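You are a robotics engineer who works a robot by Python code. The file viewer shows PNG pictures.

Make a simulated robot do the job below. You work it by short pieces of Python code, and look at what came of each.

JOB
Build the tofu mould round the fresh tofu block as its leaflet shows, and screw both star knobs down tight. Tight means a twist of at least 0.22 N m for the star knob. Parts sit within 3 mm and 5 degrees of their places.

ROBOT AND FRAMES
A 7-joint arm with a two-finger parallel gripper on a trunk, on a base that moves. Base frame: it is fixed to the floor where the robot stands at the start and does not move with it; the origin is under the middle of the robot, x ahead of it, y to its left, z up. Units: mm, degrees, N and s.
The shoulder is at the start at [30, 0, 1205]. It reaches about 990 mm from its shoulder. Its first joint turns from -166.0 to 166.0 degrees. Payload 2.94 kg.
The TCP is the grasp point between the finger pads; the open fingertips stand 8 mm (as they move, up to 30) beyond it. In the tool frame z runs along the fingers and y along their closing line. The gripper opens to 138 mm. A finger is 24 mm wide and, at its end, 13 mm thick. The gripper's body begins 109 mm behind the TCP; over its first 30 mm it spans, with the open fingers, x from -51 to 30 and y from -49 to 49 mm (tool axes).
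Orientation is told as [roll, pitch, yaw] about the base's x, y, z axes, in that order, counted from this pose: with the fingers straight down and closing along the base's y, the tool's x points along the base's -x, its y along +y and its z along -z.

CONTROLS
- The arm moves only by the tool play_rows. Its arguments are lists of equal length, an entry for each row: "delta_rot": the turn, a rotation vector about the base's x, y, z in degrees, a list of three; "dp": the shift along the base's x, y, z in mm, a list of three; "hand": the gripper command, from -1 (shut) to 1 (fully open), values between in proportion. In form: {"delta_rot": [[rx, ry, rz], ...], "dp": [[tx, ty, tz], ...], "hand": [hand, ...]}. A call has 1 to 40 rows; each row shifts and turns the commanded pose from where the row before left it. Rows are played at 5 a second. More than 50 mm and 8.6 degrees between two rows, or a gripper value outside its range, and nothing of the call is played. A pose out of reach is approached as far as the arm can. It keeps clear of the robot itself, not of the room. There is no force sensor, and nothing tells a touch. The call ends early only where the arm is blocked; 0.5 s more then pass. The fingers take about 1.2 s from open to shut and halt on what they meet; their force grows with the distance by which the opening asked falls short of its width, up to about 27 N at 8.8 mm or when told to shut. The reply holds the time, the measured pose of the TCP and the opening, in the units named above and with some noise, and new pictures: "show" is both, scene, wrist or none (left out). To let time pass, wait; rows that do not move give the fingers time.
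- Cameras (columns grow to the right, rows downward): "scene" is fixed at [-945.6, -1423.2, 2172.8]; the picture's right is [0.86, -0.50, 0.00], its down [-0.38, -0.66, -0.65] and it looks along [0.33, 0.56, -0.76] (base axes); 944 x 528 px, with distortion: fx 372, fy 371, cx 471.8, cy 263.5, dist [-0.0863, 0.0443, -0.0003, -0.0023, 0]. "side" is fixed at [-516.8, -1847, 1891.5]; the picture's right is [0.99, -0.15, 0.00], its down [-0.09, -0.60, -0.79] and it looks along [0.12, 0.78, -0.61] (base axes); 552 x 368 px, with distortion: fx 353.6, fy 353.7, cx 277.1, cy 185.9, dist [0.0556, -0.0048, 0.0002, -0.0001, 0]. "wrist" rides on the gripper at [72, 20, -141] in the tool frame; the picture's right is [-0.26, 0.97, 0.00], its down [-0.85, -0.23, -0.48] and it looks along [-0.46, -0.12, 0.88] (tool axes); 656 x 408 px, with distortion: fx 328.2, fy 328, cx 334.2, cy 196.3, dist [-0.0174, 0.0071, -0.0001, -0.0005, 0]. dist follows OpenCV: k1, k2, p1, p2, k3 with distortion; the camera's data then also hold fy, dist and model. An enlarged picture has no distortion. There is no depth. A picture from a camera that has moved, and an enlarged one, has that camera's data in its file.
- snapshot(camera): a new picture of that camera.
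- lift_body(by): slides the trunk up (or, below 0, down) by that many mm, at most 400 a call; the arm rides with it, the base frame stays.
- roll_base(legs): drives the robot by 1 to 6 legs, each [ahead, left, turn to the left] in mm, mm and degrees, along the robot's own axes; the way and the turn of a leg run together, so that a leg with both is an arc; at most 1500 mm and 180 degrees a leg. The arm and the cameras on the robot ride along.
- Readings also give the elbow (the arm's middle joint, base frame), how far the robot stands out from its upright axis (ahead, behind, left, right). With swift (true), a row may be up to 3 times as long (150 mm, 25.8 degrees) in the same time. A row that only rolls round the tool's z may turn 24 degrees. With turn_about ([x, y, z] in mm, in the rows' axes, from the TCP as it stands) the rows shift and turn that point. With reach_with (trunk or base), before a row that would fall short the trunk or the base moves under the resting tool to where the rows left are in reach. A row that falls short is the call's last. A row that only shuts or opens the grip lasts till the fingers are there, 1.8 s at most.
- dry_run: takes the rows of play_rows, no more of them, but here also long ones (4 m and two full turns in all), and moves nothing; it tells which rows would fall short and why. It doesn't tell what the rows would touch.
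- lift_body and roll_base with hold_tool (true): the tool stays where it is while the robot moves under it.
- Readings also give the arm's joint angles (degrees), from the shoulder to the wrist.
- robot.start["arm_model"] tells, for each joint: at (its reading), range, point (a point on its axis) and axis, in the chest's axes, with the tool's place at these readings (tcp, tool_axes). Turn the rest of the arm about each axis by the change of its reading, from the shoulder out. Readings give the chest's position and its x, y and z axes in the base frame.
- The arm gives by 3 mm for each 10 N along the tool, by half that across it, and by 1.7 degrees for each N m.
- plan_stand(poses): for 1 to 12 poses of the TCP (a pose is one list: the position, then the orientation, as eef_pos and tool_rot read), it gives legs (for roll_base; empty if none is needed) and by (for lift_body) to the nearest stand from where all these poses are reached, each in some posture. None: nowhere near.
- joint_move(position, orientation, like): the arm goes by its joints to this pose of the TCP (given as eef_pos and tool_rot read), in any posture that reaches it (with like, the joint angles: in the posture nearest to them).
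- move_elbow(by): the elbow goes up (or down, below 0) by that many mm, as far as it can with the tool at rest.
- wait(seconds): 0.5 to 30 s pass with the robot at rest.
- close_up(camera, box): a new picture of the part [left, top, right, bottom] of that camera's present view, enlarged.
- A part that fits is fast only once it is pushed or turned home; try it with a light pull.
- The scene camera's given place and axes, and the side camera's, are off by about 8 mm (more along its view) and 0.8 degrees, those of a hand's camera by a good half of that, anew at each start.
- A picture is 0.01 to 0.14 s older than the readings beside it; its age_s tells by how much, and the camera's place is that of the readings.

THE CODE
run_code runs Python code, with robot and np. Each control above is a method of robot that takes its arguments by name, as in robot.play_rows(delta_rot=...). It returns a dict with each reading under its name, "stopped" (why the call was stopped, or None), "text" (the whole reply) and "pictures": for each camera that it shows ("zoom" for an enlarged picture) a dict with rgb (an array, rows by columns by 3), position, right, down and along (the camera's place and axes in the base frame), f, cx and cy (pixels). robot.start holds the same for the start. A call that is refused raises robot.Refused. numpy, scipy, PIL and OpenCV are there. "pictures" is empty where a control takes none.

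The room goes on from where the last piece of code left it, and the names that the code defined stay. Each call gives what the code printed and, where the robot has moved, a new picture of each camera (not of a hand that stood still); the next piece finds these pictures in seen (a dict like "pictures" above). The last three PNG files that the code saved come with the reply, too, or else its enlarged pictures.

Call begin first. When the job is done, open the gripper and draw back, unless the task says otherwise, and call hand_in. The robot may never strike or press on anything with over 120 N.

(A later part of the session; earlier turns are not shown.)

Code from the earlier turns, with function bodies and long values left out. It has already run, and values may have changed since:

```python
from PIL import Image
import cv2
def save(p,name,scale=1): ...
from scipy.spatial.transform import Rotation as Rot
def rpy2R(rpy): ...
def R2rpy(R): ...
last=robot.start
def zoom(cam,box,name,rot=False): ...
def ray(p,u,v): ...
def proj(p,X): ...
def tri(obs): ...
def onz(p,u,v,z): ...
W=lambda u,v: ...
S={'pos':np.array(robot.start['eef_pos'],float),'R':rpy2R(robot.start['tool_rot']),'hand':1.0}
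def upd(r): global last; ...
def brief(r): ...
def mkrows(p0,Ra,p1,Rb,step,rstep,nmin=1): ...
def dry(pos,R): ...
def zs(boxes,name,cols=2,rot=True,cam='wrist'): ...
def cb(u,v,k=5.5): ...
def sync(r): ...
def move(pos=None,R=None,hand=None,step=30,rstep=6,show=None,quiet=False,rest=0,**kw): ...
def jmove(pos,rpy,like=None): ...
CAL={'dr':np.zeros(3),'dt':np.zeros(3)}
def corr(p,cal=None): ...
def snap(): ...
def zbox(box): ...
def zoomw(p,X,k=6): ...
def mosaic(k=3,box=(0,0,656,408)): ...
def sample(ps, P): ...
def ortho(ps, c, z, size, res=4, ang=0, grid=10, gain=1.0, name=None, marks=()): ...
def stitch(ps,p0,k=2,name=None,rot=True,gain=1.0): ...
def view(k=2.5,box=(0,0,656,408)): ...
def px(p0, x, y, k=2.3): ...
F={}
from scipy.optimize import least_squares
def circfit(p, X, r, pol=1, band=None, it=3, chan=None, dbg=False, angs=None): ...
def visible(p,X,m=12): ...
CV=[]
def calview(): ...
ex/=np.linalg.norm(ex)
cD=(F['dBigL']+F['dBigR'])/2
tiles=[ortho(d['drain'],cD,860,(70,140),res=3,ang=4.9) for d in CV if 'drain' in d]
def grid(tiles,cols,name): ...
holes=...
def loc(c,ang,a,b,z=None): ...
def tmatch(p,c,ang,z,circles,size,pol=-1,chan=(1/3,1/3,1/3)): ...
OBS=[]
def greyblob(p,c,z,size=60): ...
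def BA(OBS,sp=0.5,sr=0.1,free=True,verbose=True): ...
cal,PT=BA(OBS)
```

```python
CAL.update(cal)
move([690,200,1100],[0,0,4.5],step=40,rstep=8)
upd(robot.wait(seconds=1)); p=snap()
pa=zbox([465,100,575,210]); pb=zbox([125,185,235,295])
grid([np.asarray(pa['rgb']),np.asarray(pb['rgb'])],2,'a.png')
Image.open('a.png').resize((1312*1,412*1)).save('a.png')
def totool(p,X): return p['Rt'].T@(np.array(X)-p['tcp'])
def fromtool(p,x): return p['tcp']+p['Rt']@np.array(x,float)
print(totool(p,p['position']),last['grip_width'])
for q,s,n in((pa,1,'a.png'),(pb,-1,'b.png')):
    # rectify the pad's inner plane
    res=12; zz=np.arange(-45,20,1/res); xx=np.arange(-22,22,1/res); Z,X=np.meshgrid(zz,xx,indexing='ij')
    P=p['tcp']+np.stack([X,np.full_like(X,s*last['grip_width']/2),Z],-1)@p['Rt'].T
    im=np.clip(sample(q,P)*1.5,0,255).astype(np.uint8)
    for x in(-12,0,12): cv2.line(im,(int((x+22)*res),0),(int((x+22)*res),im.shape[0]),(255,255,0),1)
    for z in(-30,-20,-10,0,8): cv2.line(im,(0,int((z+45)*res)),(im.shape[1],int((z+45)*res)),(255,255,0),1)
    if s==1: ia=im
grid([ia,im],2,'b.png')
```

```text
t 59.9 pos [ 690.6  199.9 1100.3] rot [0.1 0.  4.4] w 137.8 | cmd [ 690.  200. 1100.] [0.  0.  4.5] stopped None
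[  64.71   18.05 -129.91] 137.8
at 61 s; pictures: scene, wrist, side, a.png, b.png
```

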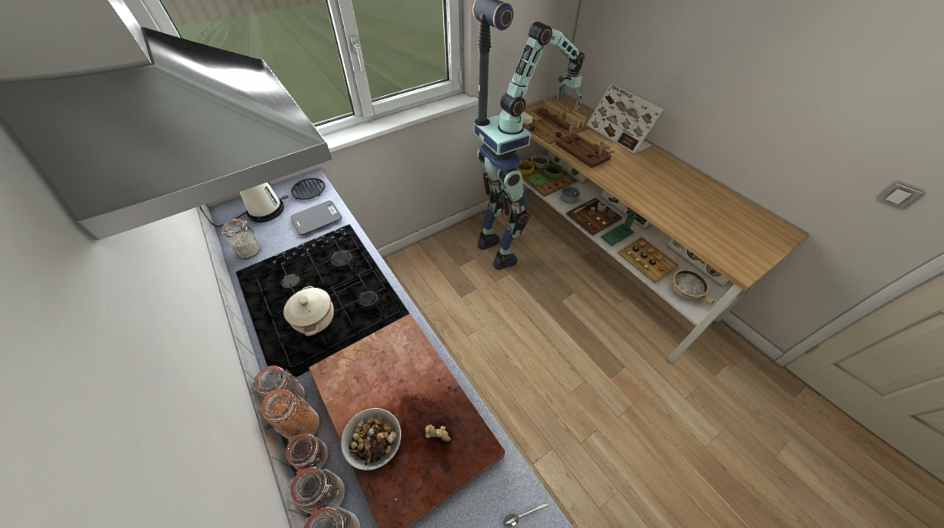

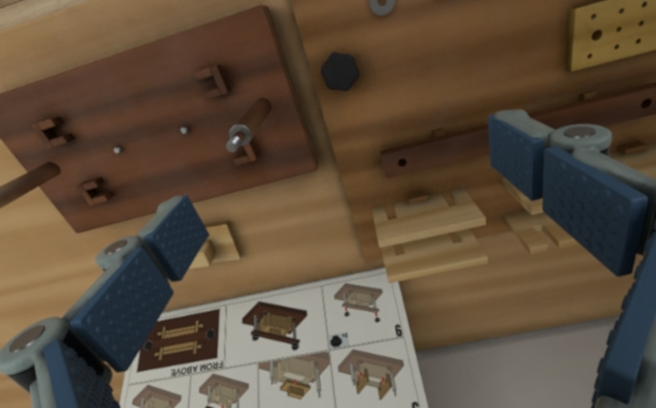

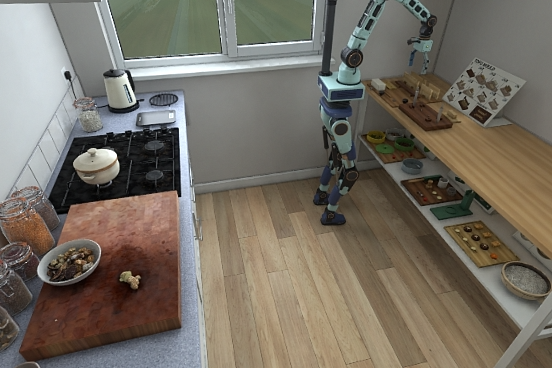

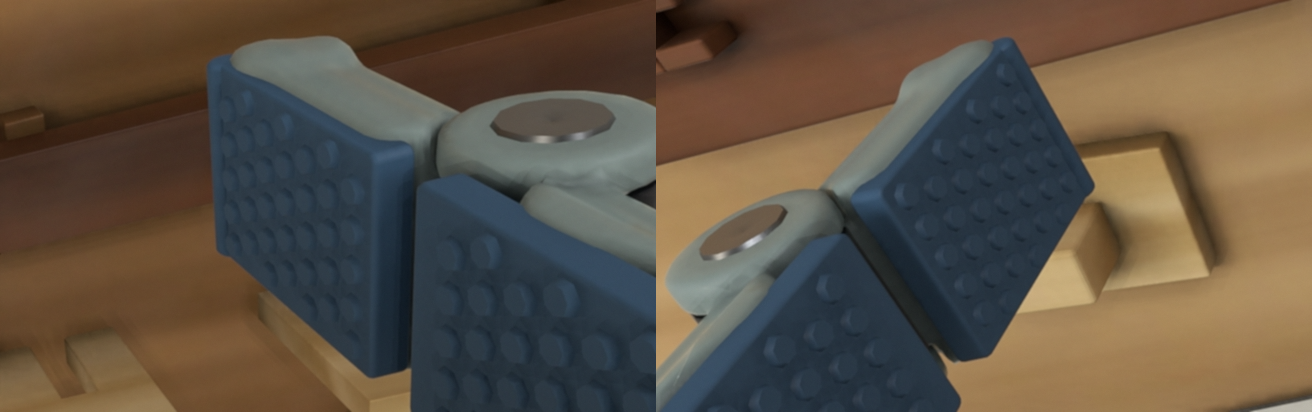

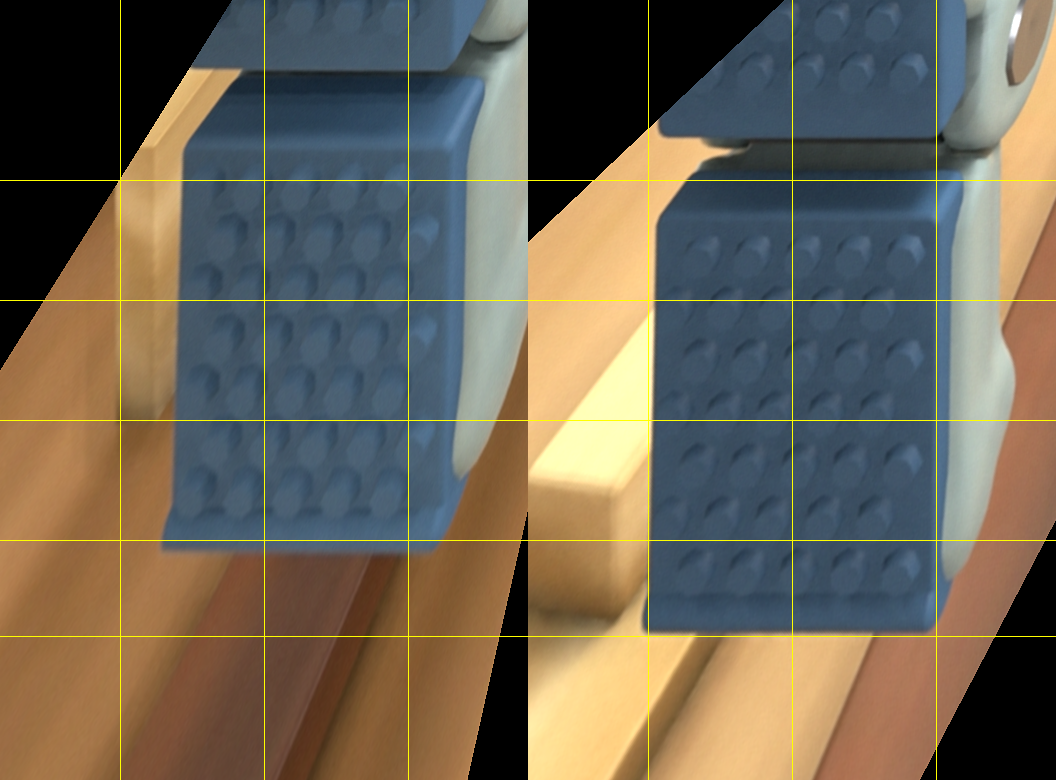

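```python
def grip(h,rows=1,quiet=False):
    r=upd(robot.play_rows(delta_rot=[[0,0,0]]*rows,dp=[[0,0,0]]*rows,hand=[float(h)]*rows)); S['hand']=h
    if not quiet: brief(r)
    return r
def hw(w): return float(np.clip(2*w/138-1,-1,1))
def toolplane(p,ps,x0,yr,zr,res=8,gain=1.5,ys=(),zs_=()):
    Z,Y=np.meshgrid(np.arange(zr[0],zr[1],1/res),np.arange(yr[0],yr[1],1/res),indexing='ij')
    P=p['tcp']+np.stack([np.full_like(Y,x0),Y,Z],-1)@p['Rt'].T
    im=np.clip(sample(ps,P)*gain,0,255).astype(np.uint8)
    for y in ys: cv2.line(im,(int((y-yr[0])*res),0),(int((y-yr[0])*res),im.shape[0]),(255,255,0),1)
    for z in zs_:
        cv2.line(im,(0,int((z-zr[0])*res)),(im.shape[1],int((z-zr[0])*res)),(255,255,0),1); cv2.putText(im,str(z),(2,int((z-zr[0])*res)-2),0,0.4,(255,255,0),1)
    return im
FV={};tiles=[]
for w in (90,60,40,24,12,0):
    grip(hw(w),2,quiet=True); r=upd(robot.wait(seconds=1)); p=snap(); W_=r['grip_width']
    qs=[zoomw(p,fromtool(p,[12,s*W_/2,20]),4) for s in ((1,-1) if w>30 else (0,))]
    FV[w]=(p,qs,W_); print(w,W_)
    tiles.append(toolplane(p,qs,12,(-60,60),(-10,40),res=6,ys=(-W_/2,0,W_/2),zs_=(0,10,20,25,30)))
grid(tiles,2,'a.png')
```

```text
90 89.5
60 59.5
40 39.4
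24 23.4
12 11.6
0 0.0
at 72 s; pictures: scene, wrist, side, a.png
```

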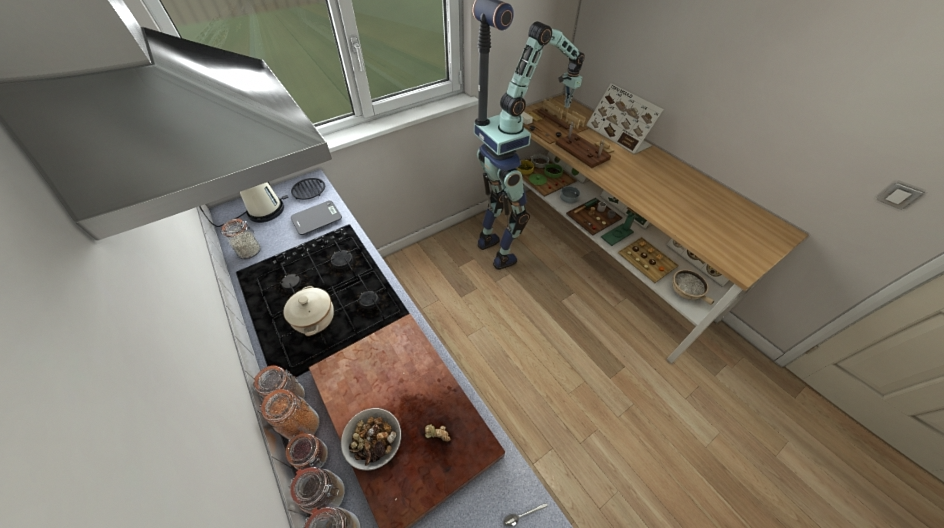

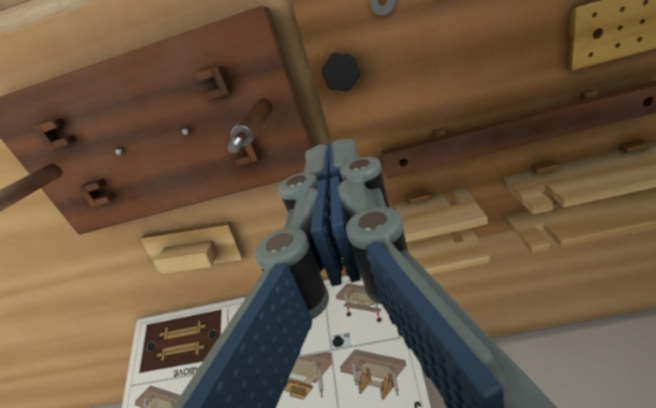

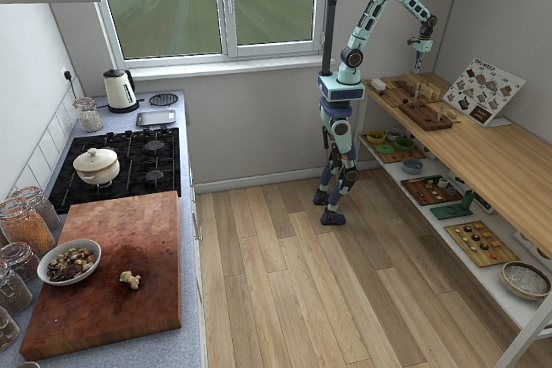

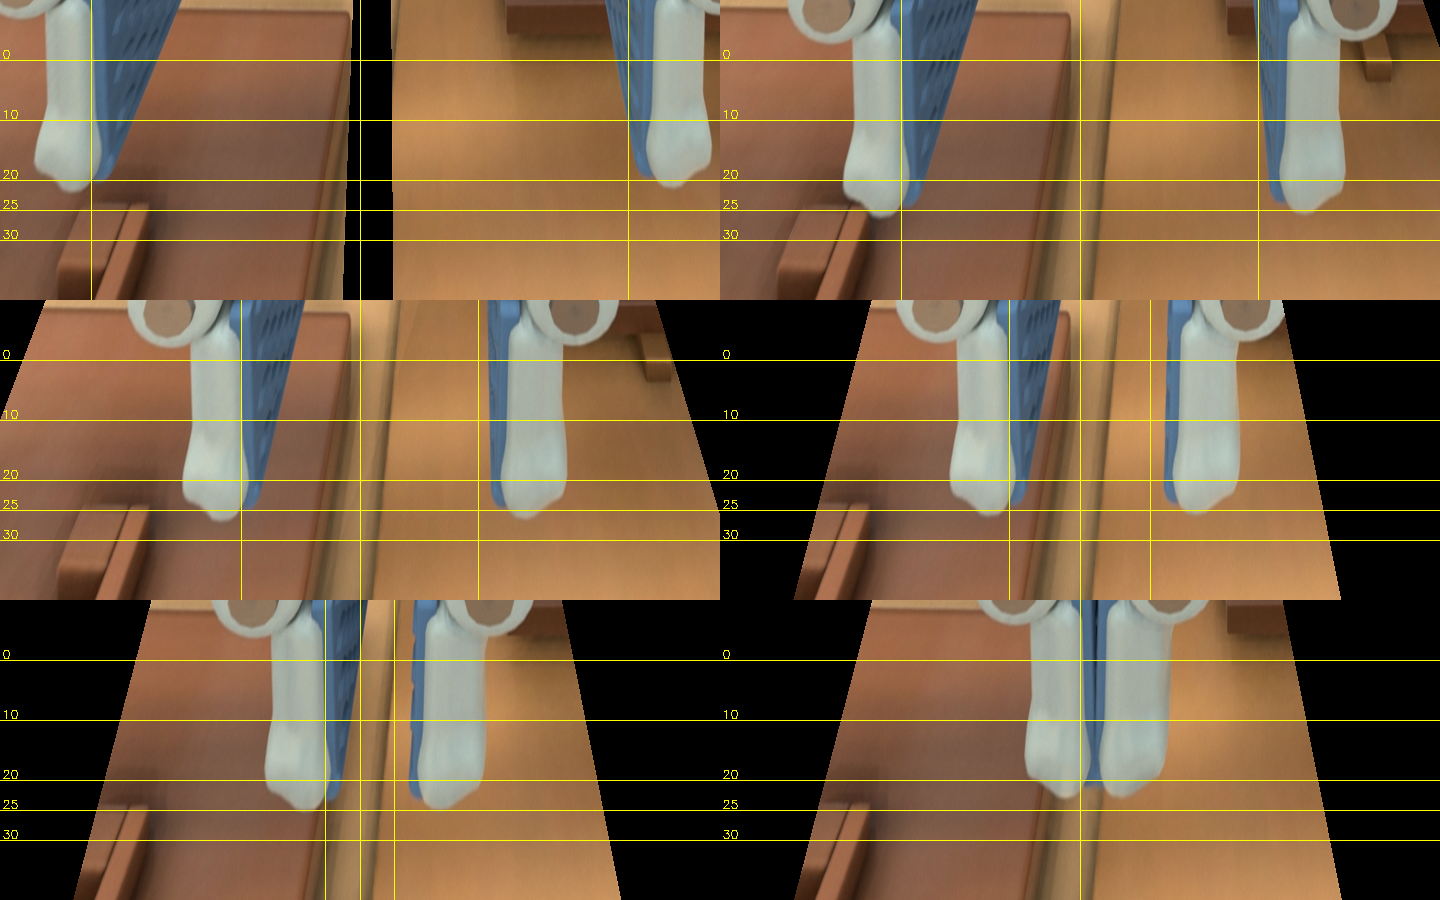

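```python
for p in [d['p'] for d in CV]+[FV[w][0] for w in FV]:
    Rct=p['Rt'].T@p['raw'][1]
    print(p['tcp'],R2rpy(p['Rt']),totool(p,p['raw'][0]),Rot.from_matrix(Rct).as_rotvec(degrees=True),p['raw'][0])
```

```text
[ 650.5  360.  1061. ] [ 0.   0.2 80.1] [  71.95   20.32 -141.85] [-19.87 -26.06 102.91] [ 618.2  293.1 1203.1]
[ 720.1  329.7 1059.3] [  0.    0.  129.8] [  71.66   19.75 -143.2 ] [-20.03 -25.92 102.86] [ 750.8  262.  1202.5]
[ 660.6  329.6 1081.2] [ 0.1 -0.1 40. ] [  71.51   22.08 -141.29] [-19.83 -26.05 102.85] [ 591.6  300.2 1222.4]
[ 619.9  419.7 1060.4] [-0.2  0.   0.2] [  73.43   20.46 -141.97] [-19.79 -25.99 102.75] [ 546.4  440.4 1202.3]
[ 641.1  430.6 1080.1] [ -0.1   0.  -45. ] [  73.96   18.   -141.53] [-19.71 -25.81 102.74] [ 601.7  495.8 1221.6]
[ 688.4  431.2 1080.8] [ -0.2  -0.1 -89.7] [  73.34   20.49 -141.4 ] [-19.84 -26.09 102.84] [ 709.   504.9 1222. ]
[ 739.5  400.  1080. ] [  -0.2   -0.3 -139.8] [  73.15   19.27 -142.15] [-19.82 -26.05 102.9 ] [ 808.7  432.6 1221.7]
[ 689.4  399.8 1081.2] [  0.2   0.  -69.9] [  73.5    18.76 -141.34] [-19.96 -26.01 102.77] [ 681.3  475.1 1222.6]
[ 699.6  400.  1072.5] [-0.3 22.1 -0. ] [  74.09   20.57 -139.26] [-19.98 -26.15 102.85] [ 683.3  421.3 1229.3]
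[ 649.8  380.4 1081.1] [19.6 14.8 -0. ] [  73.31   20.54 -140.55] [-20.03 -25.88 102.84] [ 614.5  352.6 1234.5]
[ 650.   380.4 1080.8] [-15.   10.1  19.9] [  73.73   20.98 -139.77] [-19.96 -25.97 102.76] [ 583.9  416.5 1221.3]
[ 618.7  380.9 1080.8] [ -0.1 -15.   19.8] [  72.99   20.08 -140.82] [-19.93 -25.96 102.68] [ 511.2  363.8 1197.9]
[ 598.6  301.1 1060.1] [-0.2 -0.2 -0.1] [  74.25   20.58 -140.83] [-19.89 -26.02 102.55] [ 523.9  322.3 1200.6]
[ 688.6  299.1 1081. ] [-15.   0.  90.] [  70.4    20.56 -140.41] [-19.73 -26.06 102.73] [ 632.4  228.7 1211.3]
[ 688.9  198.9 1100.9] [0.  0.  4.5] [  72.13   21.53 -141.6 ] [-20.04 -26.02 102.78] [ 615.3  214.7 1242.5]
[ 689.   198.9 1100.9] [0.  0.  4.5] [  72.23   21.63 -141.6 ] [-20.04 -26.02 102.77] [ 615.3  214.8 1242.5]
[ 689.   198.9 1100.9] [0.  0.  4.5] [  72.23   21.63 -141.6 ] [-20.04 -26.02 102.77] [ 615.3  214.8 1242.5]
[ 688.9  198.9 1100.9] [0.  0.  4.5] [  72.13   21.53 -141.6 ] [-20.04 -26.02 102.78] [ 615.3  214.7 1242.5]
[ 689.   198.9 1100.9] [0.  0.  4.5] [  72.23   21.53 -141.6 ] [-20.04 -26.02 102.78] [ 615.3  214.7 1242.5]
[ 688.9  198.9 1100.9] [0.  0.  4.5] [  72.13   21.63 -141.6 ] [-20.04 -26.02 102.78] [ 615.3  214.8 1242.5]
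at 72 s; pictures: none, as the robot has not moved
```

```python
cmds=[([650,360,1060],[0,0,80]),([720,330,1060],[0,0,130]),([660,330,1080],[0,0,40]),([620,420,1060],[0,0,0]),([640,430,1080],[0,0,-45]),([690,430,1080],[0,0,-90]),([740,400,1080],[0,0,-140]),([690,400,1080],[0,0,-70]),([700,400,1070],[0,22,0]),([650,380,1080],[20,15,0]),([650,380,1080],[-15,10,20]),([620,380,1080],[0,-15,20]),([600,300,1060],[0,0,0]),([690,300,1080],[-15,0,90])]
Rct0=Rot.from_matrix([d['p']['Rt'].T@d['p']['raw'][1] for d in CV]).mean().as_matrix(); tct0=np.mean([totool(d['p'],d['p']['raw'][0]) for d in CV],0); print(tct0)
def variant(kind):
    out=[]
    for o in OBS:
        p=dict(o[2]); 
        if kind=='cmd': T,R=np.array(cmds[o[0]][0],float),rpy2R(cmds[o[0]][1])
        elif kind=='tcp': T,R=p['tcp'],p['Rt']
        elif kind=='cam': R=p['raw'][1]@Rct0.T; T=p['raw'][0]-R@tct0
        else:
            R1=p['raw'][1]@Rct0.T; T1=p['raw'][0]-R1@tct0
            T=(T1+p['tcp']+np.array(cmds[o[0]][0]))/3; R=Rot.from_matrix([R1,p['Rt'],rpy2R(cmds[o[0]][1])]).mean().as_matrix()
        p['raw']=(T+R@tct0,R@Rct0); p['tcp']=T; out.append((o[0],o[1],p,o[3],o[4]))
    return out
for k in('cmd','tcp','cam','avg'):
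    print(k); c_,P_=BA(variant(k),sp=0.6,sr=0.1,free=False); print('cam in tool',tct0+Rct0@c_['dt'],P_['d0'],np.linalg.norm(P_['d0']-P_['d1']))
```

```text
[  72.95   20.17 -141.17]
cmd
dr [-0.43 -0.12  0.37] [0.05 0.08 0.14] dt [-0.93  2.12 12.85] [0.4  0.49 1.44] fs 1.1664570603982923e-10 9.99999773284409e-07 rms 0.018860920958757375
[[-0.1   0.02 -0.01  0.61  0.03  0.21]
 [ 0.01  0.   -0.2   0.22  0.09 -0.15]
 [ 0.25  0.06 -0.08  0.65  0.25  0.34]
 [-0.08  0.    0.19 -0.11 -0.69 -0.17]
 [ 0.15  0.05  0.04  0.42 -0.11 -0.72]
 [-0.05  0.05  0.2   0.    0.12  0.45]
 [ 0.03  0.07  0.05 -0.38 -0.03  0.16]
 [ 0.03 -0.14 -0.05  0.58  0.07 -0.24]
 [-0.13 -0.06 -0.02 -0.18  0.06  0.02]
 [-0.09 -0.1   0.07 -0.17  0.17  0.15]
 [ 0.07  0.06 -0.1  -0.06 -0.11 -0.31]
 [ 0.08 -0.   -0.09 -0.17  0.45 -0.15]
 [-0.03  0.03  0.01 -0.66 -0.25  0.13]
 [-0.03 -0.05  0.04 -0.74 -0.12  0.21]]
cam in tool [  65.49   17.19 -130.87] [681.5  541.95 877.71] 80.5320030909032
tcp
dr [-0.36 -0.09  0.47] [0.04 0.08 0.13] dt [-1.    2.17 14.52] [0.39 0.5  1.44] fs -2.167428238228717e-10 9.999997793447014e-07 rms 0.01701979543275122
[[ 0.03  0.01 -0.09  0.07 -0.06  0.25]
 [ 0.07  0.04  0.02  0.03  0.18  1.29]
 [ 0.03  0.09 -0.05 -0.24  0.65 -0.03]
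 [-0.04  0.01  0.   -0.35 -0.23  0.19]
 [ 0.04  0.08  0.06 -0.8  -0.3  -0.19]
 [-0.09 -0.03 -0.07  1.47 -0.58  0.18]
 [ 0.05 -0.01 -0.1   0.61  0.24  0.48]
 [ 0.03 -0.01 -0.02 -0.01  0.13 -0.19]
 [-0.01 -0.15 -0.08  0.04  0.33 -1.7 ]
 [ 0.1   0.03 -0.03 -0.37 -0.08 -0.14]
 [-0.02  0.03  0.03 -0.24 -0.05 -0.3 ]
 [-0.01 -0.01  0.1   0.46 -0.26 -0.32]
 [-0.07  0.03  0.13 -0.19 -0.59  0.15]
 [-0.06 -0.09  0.07 -0.01  0.67  0.03]]
cam in tool [  64.71   16.9  -129.42] [681.28 541.24 877.95] 80.19690062367809
cam
dr [-0.37 -0.11  0.53] [0.04 0.07 0.13] dt [-0.48  2.31 14.51] [0.39 0.51 1.43] fs -5.317418694170218e-10 9.999998222276297e-07 rms 0.01592831541938401
[[-0.    0.04  0.03 -0.28  0.06 -0.3 ]
 [ 0.08 -0.08  0.05  0.21  0.63 -0.52]
 [ 0.03  0.12  0.01 -0.57 -0.48 -0.05]
 [ 0.01 -0.02 -0.03  0.01 -0.15 -0.29]
 [-0.07 -0.04 -0.01  0.91  0.15 -0.02]
 [-0.05 -0.03 -0.01  0.34 -0.46  0.06]
 [ 0.03  0.01 -0.01 -0.24  0.12 -0.36]
 [ 0.09  0.02 -0.01 -0.14  0.68 -0.33]
 [ 0.05 -0.03 -0.03  0.23  0.48 -0.27]
 [-0.03  0.05  0.03 -0.74 -0.36  0.05]
 [-0.04 -0.01  0.01  0.14 -0.26  1.25]
 [-0.01  0.   -0.01  0.35  0.12  0.1 ]
 [-0.02 -0.05 -0.05  0.3  -0.24  0.2 ]
 [-0.02  0.01  0.05 -0.51 -0.18  0.99]]
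cam in tool [  64.46   17.36 -129.5 ] [680.7  541.34 879.79] 79.81443257427271
avg
dr [-0.39 -0.1   0.46] [0.04 0.07 0.13] dt [-0.8   2.19 13.96] [0.38 0.49 1.4 ] fs -2.0498639321326442e-10 9.999997738969891e-07 rms 0.01638386375528043
[[-0.02  0.02 -0.02  0.13  0.01  0.05]
 [ 0.05 -0.01 -0.04  0.16  0.31  0.19]
 [ 0.1   0.09 -0.04 -0.06  0.15  0.09]
 [-0.04 -0.    0.05 -0.16 -0.36 -0.1 ]
 [ 0.04  0.03  0.03  0.15 -0.09 -0.33]
 [-0.06 -0.01  0.04  0.56 -0.31  0.21]
 [ 0.04  0.02 -0.02 -0.02  0.11  0.09]
 [ 0.05 -0.04 -0.03  0.13  0.28 -0.26]
 [-0.03 -0.08 -0.04  0.02  0.27 -0.65]
 [-0.01 -0.    0.02 -0.43 -0.1   0.01]
 [-0.    0.02 -0.02 -0.07 -0.15  0.2 ]
 [ 0.02 -0.   -0.    0.21  0.1  -0.13]
 [-0.04  0.01  0.03 -0.2  -0.36  0.16]
 [-0.03 -0.04  0.05 -0.41  0.12  0.39]]
cam in tool [  64.89   17.15 -129.93] [681.16 541.5  878.48] 80.17889697858152
at 72 s; pictures: none, as the robot has not moved
```

```python
c_,PT=BA(variant('avg'),sp=0.35,sr=0.06,free=False,verbose=False)
HE={'t':tct0+Rct0@c_['dt'],'R':Rct0@Rot.from_rotvec(c_['dr'],degrees=True).as_matrix()}
U,_,Vt=np.linalg.svd(HE['R']);HE['R']=U@Vt
print(HE['t'],{n:PT[n] for n in['d0','d1','barL','barR','w2']},np.linalg.norm(PT['d0']-PT['d1']))
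def setpose(p,T,R):
    q=dict(p); q['tcp']=np.array(T,float); q['Rt']=R; q['position']=q['tcp']+R@HE['t']; Rc=R@HE['R']; q['right'],q['down'],q['along']=Rc[:,0],Rc[:,1],Rc[:,2]; return q
def fuse(p,usecmd=True):
    Rr=np.stack([p['right'],p['down'],p['along']],1); R1=Rr@Rct0.T; U,_,Vt=np.linalg.svd(R1); R1=U@Vt
    T1=np.array(p['position'],float)-R1@tct0; T2=np.array(last['eef_pos'],float); R2=rpy2R(last['tool_rot'])
    Ts=[T1,T2];Rs=[R1,R1,R2,R2]
    if usecmd and np.linalg.norm((T1+T2)/2-S['pos'])<2.5: Ts.append(S['pos'])
    if usecmd and Rot.from_matrix(R1@S['R'].T).magnitude()<np.radians(0.5): Rs.append(S['R'])
    q=setpose(p,np.mean(Ts,0),Rot.from_matrix(Rs).mean().as_matrix()); q['w']=last['grip_width']; q['cmd']=(S['pos'].copy(),S['R'].copy()); return q
CUR={}
def snap(wait=0.6,usecmd=True):
    if wait: upd(robot.wait(seconds=wait))
    p=fuse(robot.snapshot(camera='wrist')['pictures']['wrist'],usecmd); CUR['p']=p; return p
def zbox(box):
    p=robot.close_up(camera='wrist',box=[int(round(b)) for b in box])['pictures']['zoom']
    return setpose(p,CUR['p']['tcp'],CUR['p']['Rt'])
tiles=[]
for w in FV:
    p,qs,W_=FV[w]; p=setpose(p,p['tcp'],p['Rt']); qs=[setpose(q,p['tcp'],p['Rt']) for q in qs]
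    tiles.append(toolplane(p,qs,12,(-60,60),(-10,40),res=6,ys=(-W_/2,0,W_/2),zs_=(0,10,20,25,30)))
grid(tiles,2,'a.png')
ims=[]
for q,s in((pa,1),(pb,-1)):
    q=setpose(q,q['tcp'],q['Rt'])
    res=12; zz=np.arange(-45,20,1/res); xx=np.arange(-22,22,1/res); Z,X=np.meshgrid(zz,xx,indexing='ij')
    P=q['tcp']+np.stack([X,np.full_like(X,s*137.8/2),Z],-1)@q['Rt'].T
    im=np.clip(sample(q,P)*1.5,0,255).astype(np.uint8)
    for x in(-12,0,12): cv2.line(im,(int((x+22)*res),0),(int((x+22)*res),im.shape[0]),(255,255,0),1)
    for z in(-30,-20,-10,0,8): cv2.line(im,(0,int((z+45)*res)),(im.shape[1],int((z+45)*res)),(255,255,0),1)
    ims.append(im)
grid(ims,2,'b.png')
```

```text
[  64.84   17.16 -129.79] {'d0': array([681.23, 541.41, 878.53]), 'd1': array([686.95, 461.48, 878.44]), 'barL': array([760.53, 513.94, 892.54]), 'barR': array([778.74, 260.15, 892.44]), 'w2': array([619.1 , 259.74, 871.32])} 80.13703647157357
at 72 s; pictures: a.png, b.png
```

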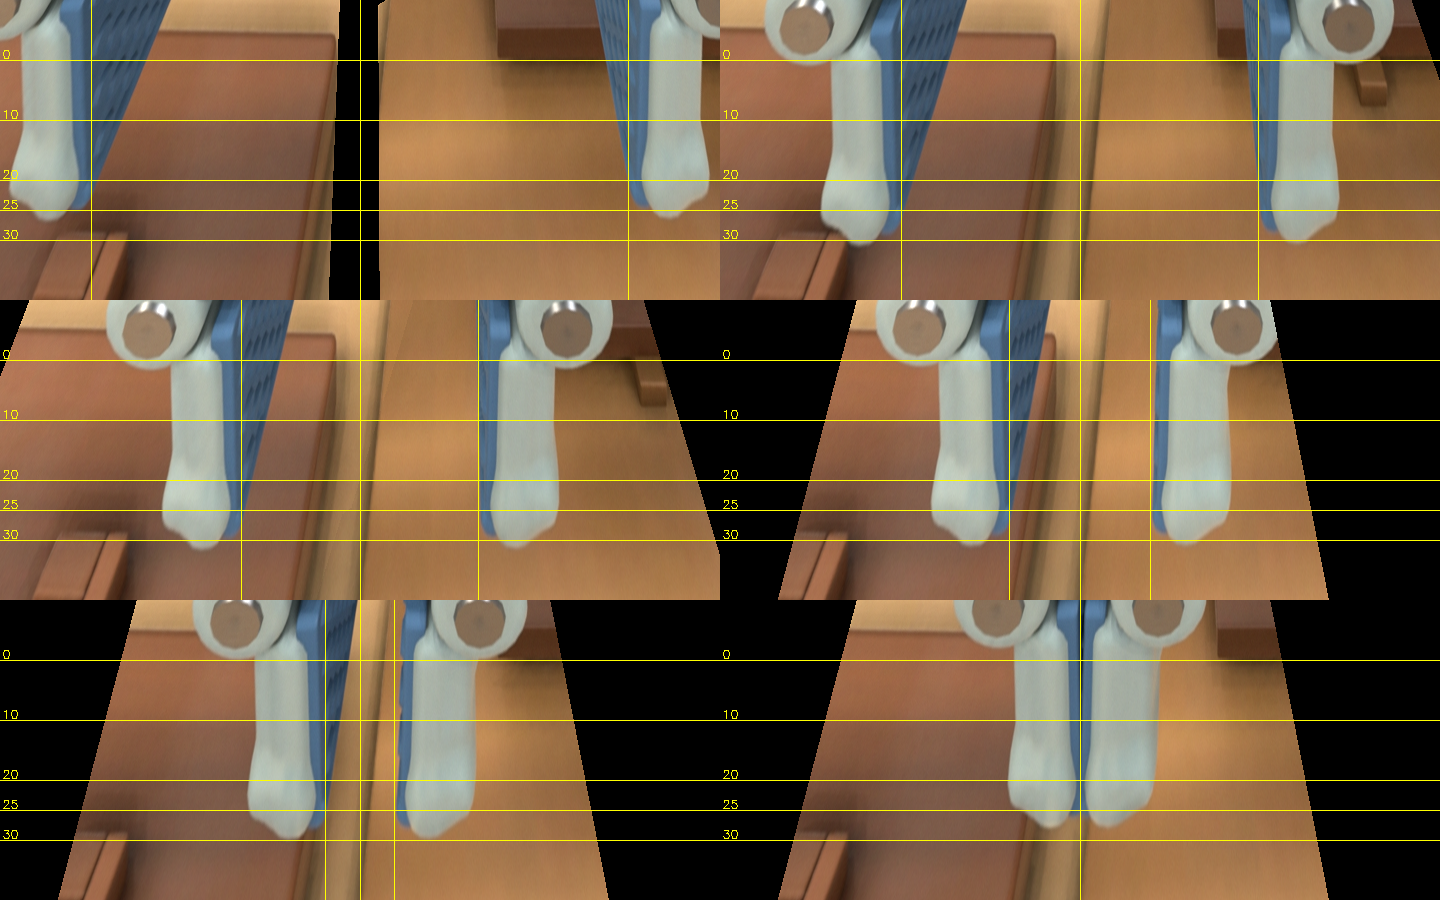

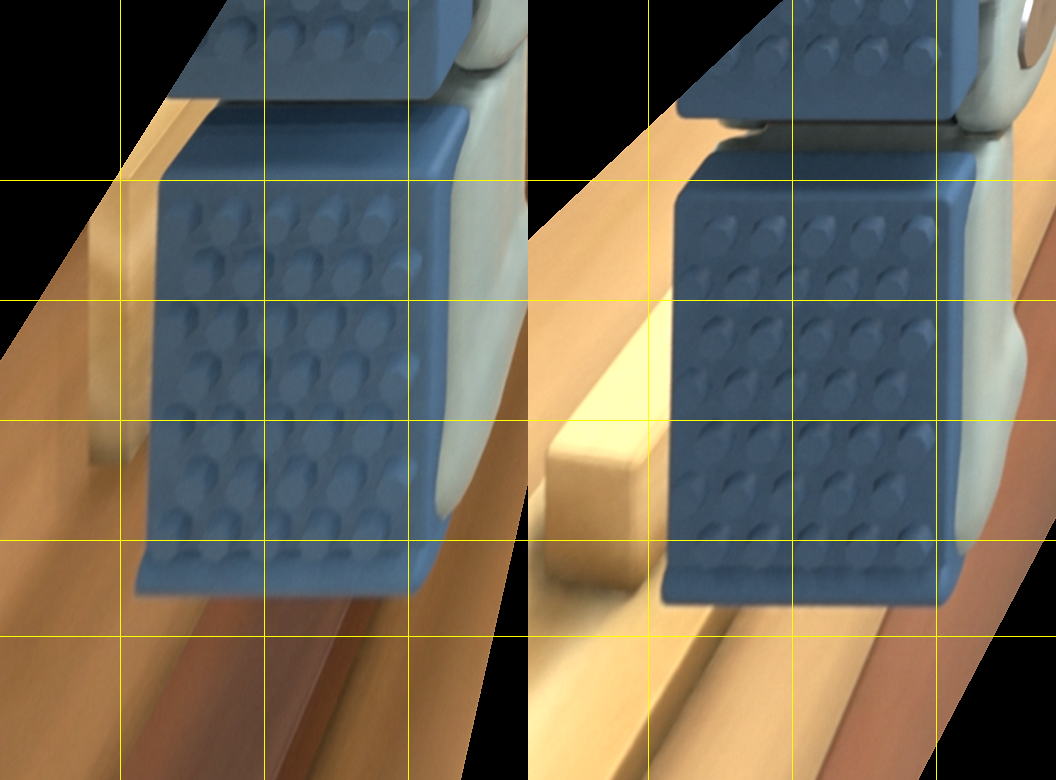

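```python
def tipz(w): return float(np.interp(w,[0,11.6,23.4,39.4,59.5,89.5,137.8],[26.7,28.4,29.4,30,29.3,25.3,8]))
def region(p,pts,k):
    uv=proj(p,pts); b=[max(uv[:,0].min(),0),max(uv[:,1].min(),0),min(uv[:,0].max(),656),min(uv[:,1].max(),408)]
    return mosaic(k,b)
def boxpts(c,ang,sx,sy,z0,z1): return [loc(c,ang,a*sx/2,b*sy/2,z) for a in(-1,1) for b in(-1,1) for z in(z0,z1)]
BV=[]
move([640,10,1090],[0,0,4.5],hand=1,step=40,rstep=8)
p=snap(); M=region(p,boxpts([700,5,0],4.5,190,340,895,1015),3); BV.append((p,M)); stitch(M,p,2.3,'a.png')
move([700,-30,1090],[0,0,94.5],step=40,rstep=8)
p=snap(); M=region(p,boxpts([700,5,0],4.5,190,340,895,1015),3); BV.append((p,M)); stitch(M,p,2.3,'b.png')
move([700,5,1090],[0,0,4.5],step=40,rstep=8)
move([700,40,1090],[0,0,-85.5],step=40,rstep=8)
p=snap(); M=region(p,boxpts([700,5,0],4.5,190,340,895,1015),3); BV.append((p,M)); stitch(M,p,2.3,'c.png');
```

```text
t 73.9 pos [ 638.3   10.2 1090.1] rot [0.1 0.2 4.6] w 138.3 | cmd [ 640.   10. 1090.] [0.  0.  4.5] stopped None
t 77.4 pos [ 699.   -29.8 1090.2] rot [-0.1  0.2 94.8] w 138.3 | cmd [ 700.  -30. 1090.] [ 0.   0.  94.5] stopped None
t 80.7 pos [ 699.8    4.7 1090.9] rot [0.1 0.1 4.4] w 138.3 | cmd [ 700.    5. 1090.] [0.  0.  4.5] stopped None
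t 83.4 pos [ 698.9   40.9 1091. ] rot [  0.1  -0.2 -85.9] w 138.3 | cmd [ 700.   40. 1090.] [  0.    0.  -85.5] stopped None
at 84 s; pictures: scene, wrist, side, a.png, b.png, c.png
```

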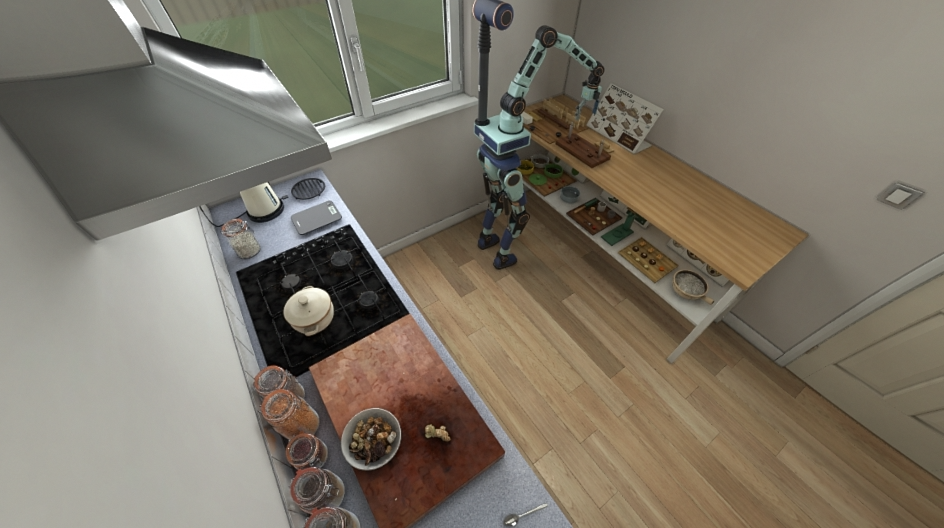

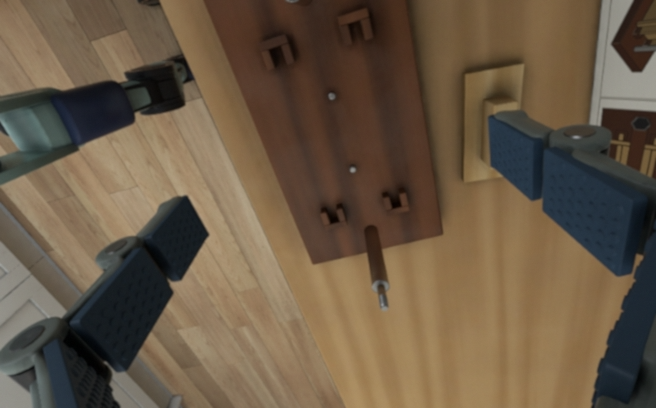

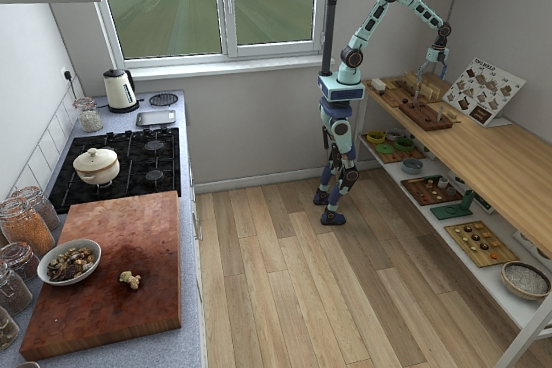

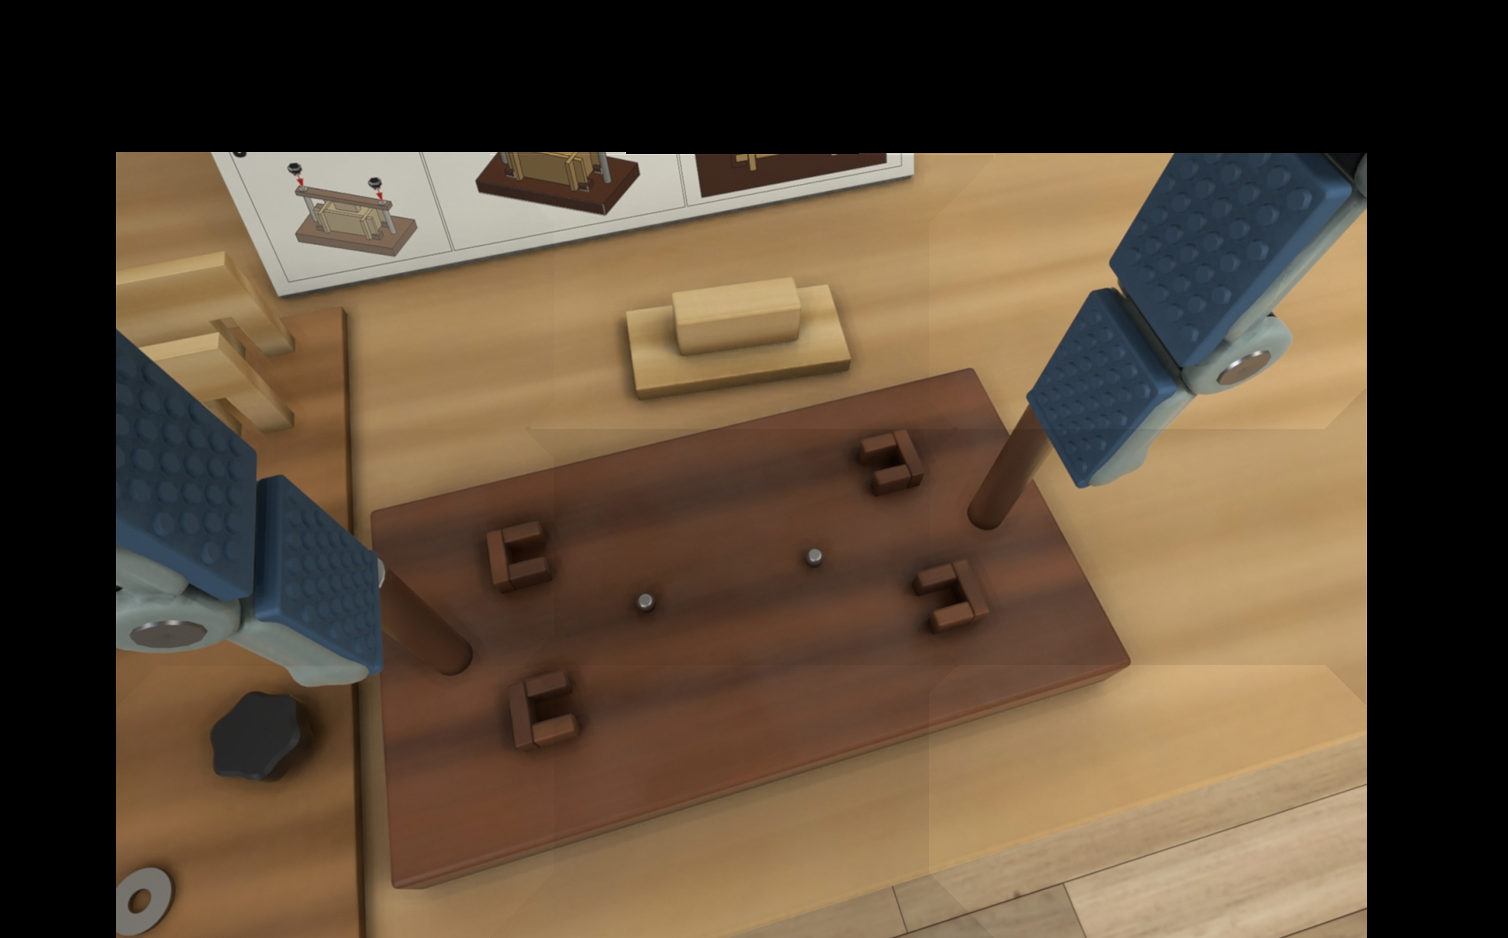

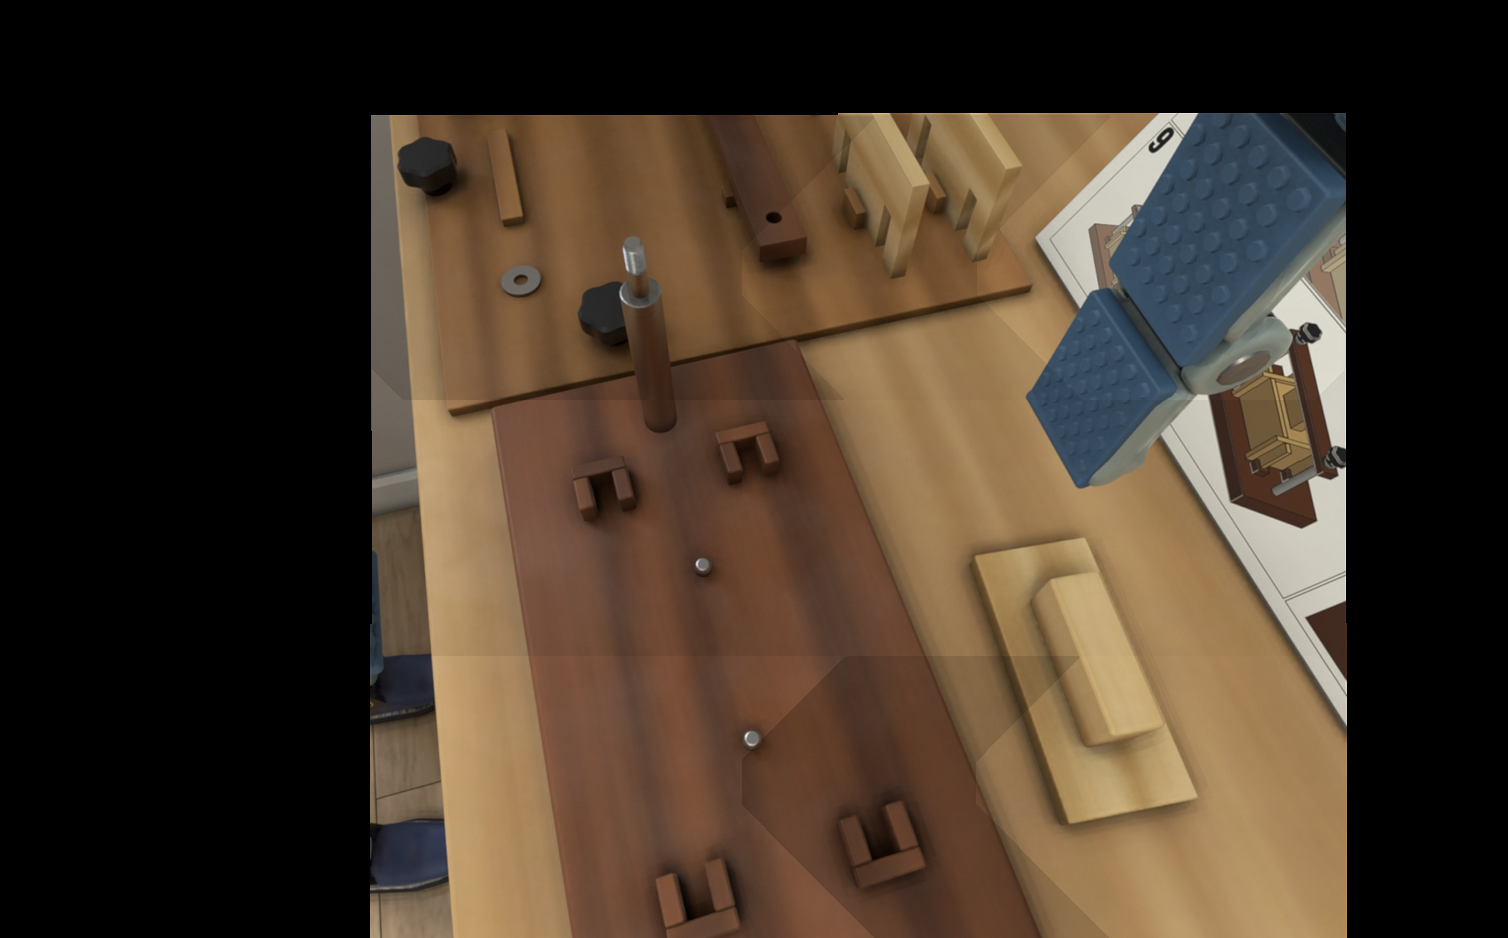

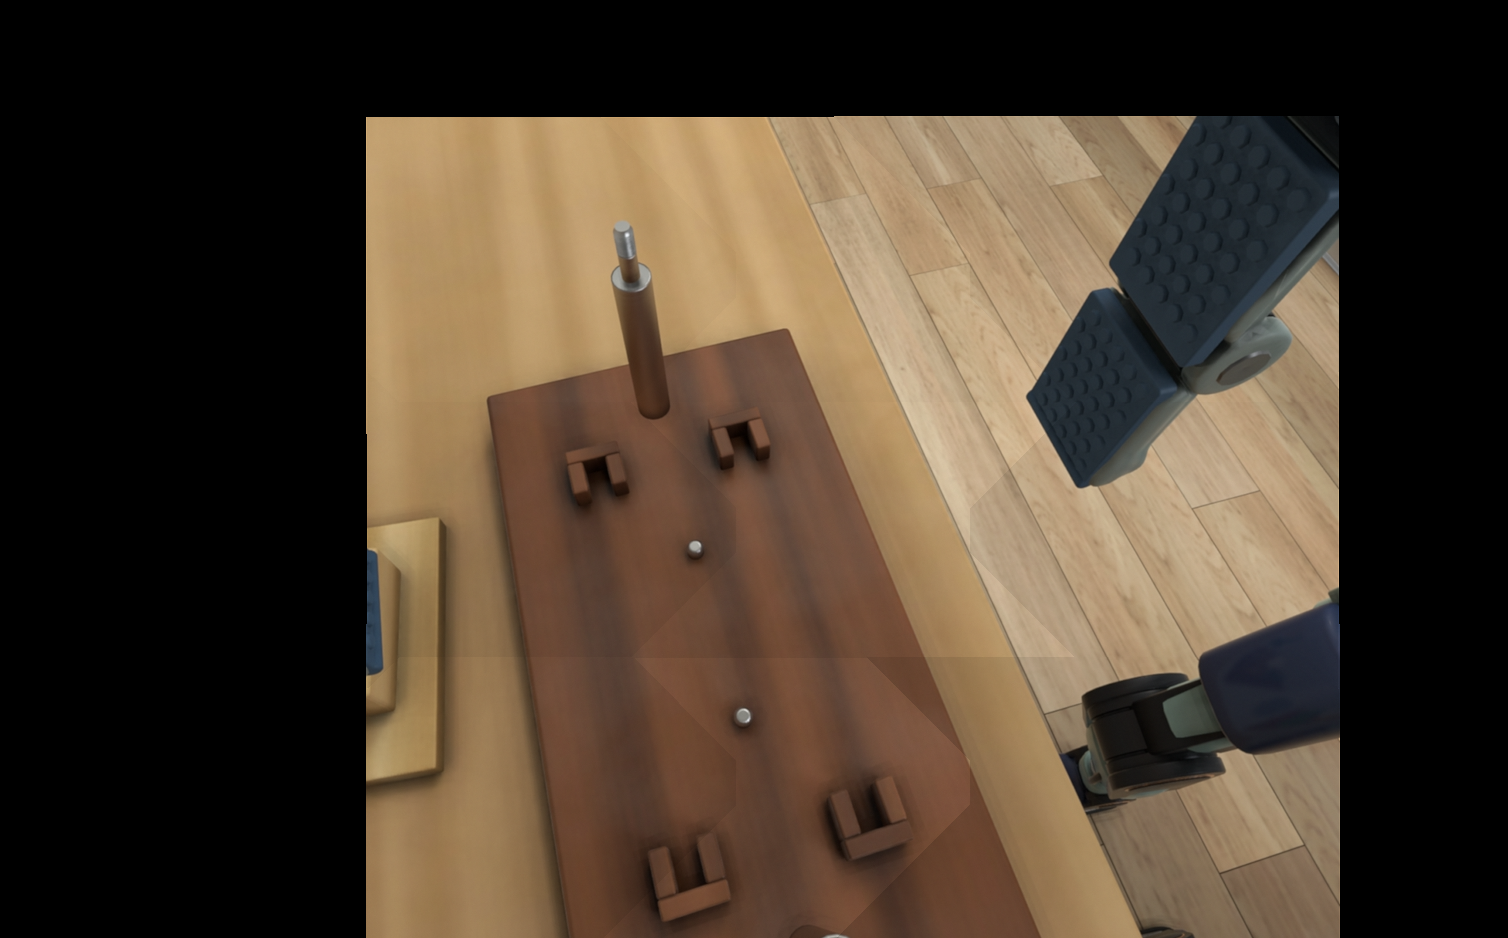

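```python
A,B,C=[b[0] for b in BV]
def T3(n,*obs):
    X,e=tri([px(*o) for o in obs]); print(n,X,np.round(e,2)); F[n]=X; return X
T3('pinL',(A,645,600),(B,702,564),(C,743,715))
T3('pinR',(A,814.5,555),(B,751,738),(C,695,547))
T3('cFL',(A,392,884),(B,493,409))
T3('cBL',(A,371,513),(B,796,340))
T3('cBR',(A,974,368),(C,488,398))
T3('cFR',(A,1131,660),(C,789,329))
T3('sFRo',(A,989,613),(C,759,410))
T3('sBRo',(A,908,430),(C,566,453))
T3('lidBL',(A,626,312),(B,1085,538))
T3('lidBR',(A,829,286),(B,1197,797))
T3('lidFL',(A,636,389),(B,975,555))
T3('hBL',(A,672,292),(B,1098,573))
T3('hBR',(A,795,277),(B,1162,726))
T3('k2',(A,258,735),(B,608,305))
cB=(F['pinL']+F['pinR'])/2; d=F['cBL']+F['cFL']-F['cBR']-F['cFR']; aB=np.degrees(np.arctan2(-d[0],d[1])); print(cB,aB)
zs0=(F['sFRo'][2]+F['sBRo'][2])/2
grid([ortho(b[1],cB,zs0,(110,240),res=6,ang=aB,gain=1.6) for b in BV[:2]],1,'a.png')
ortho(BV[2][1],cB,zs0,(110,240),res=6,ang=aB,gain=1.6,name='b.png');
```

```text
pinL [696.71  40.41 898.13] [0.89 0.4  0.69]
pinR [703.4  -39.43 897.74] [0.7  0.33 0.56]
cFL [603.61 154.47 886.76] [0.33 0.33]
cBL [772.53 169.25 885.85] [0.32 0.32]
cBR [ 797.54 -152.71  888.39] [0.08 0.08]
cFR [ 629.37 -163.18  893.32] [0.32 0.32]
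sFRo [ 658.95 -105.61  904.09] [0.11 0.11]
sBRo [757.11 -99.54 903.78] [0.07 0.07]
lidBL [893.27  29.49 867.57] [0.07 0.07]
lidBR [889.17 -96.22 868.79] [0.69 0.69]
lidFL [834.14  30.9  868.79] [0.06 0.06]
hBL [874.21   1.28 898.55] [0.42 0.42]
hBR [869.37 -68.11 901.86] [0.22 0.22]
k2 [671.51 210.07 891.3 ] [0.54 0.54]
[700.06   0.49 897.94] 4.538314694376205
at 84 s; pictures: a.png, b.png
```

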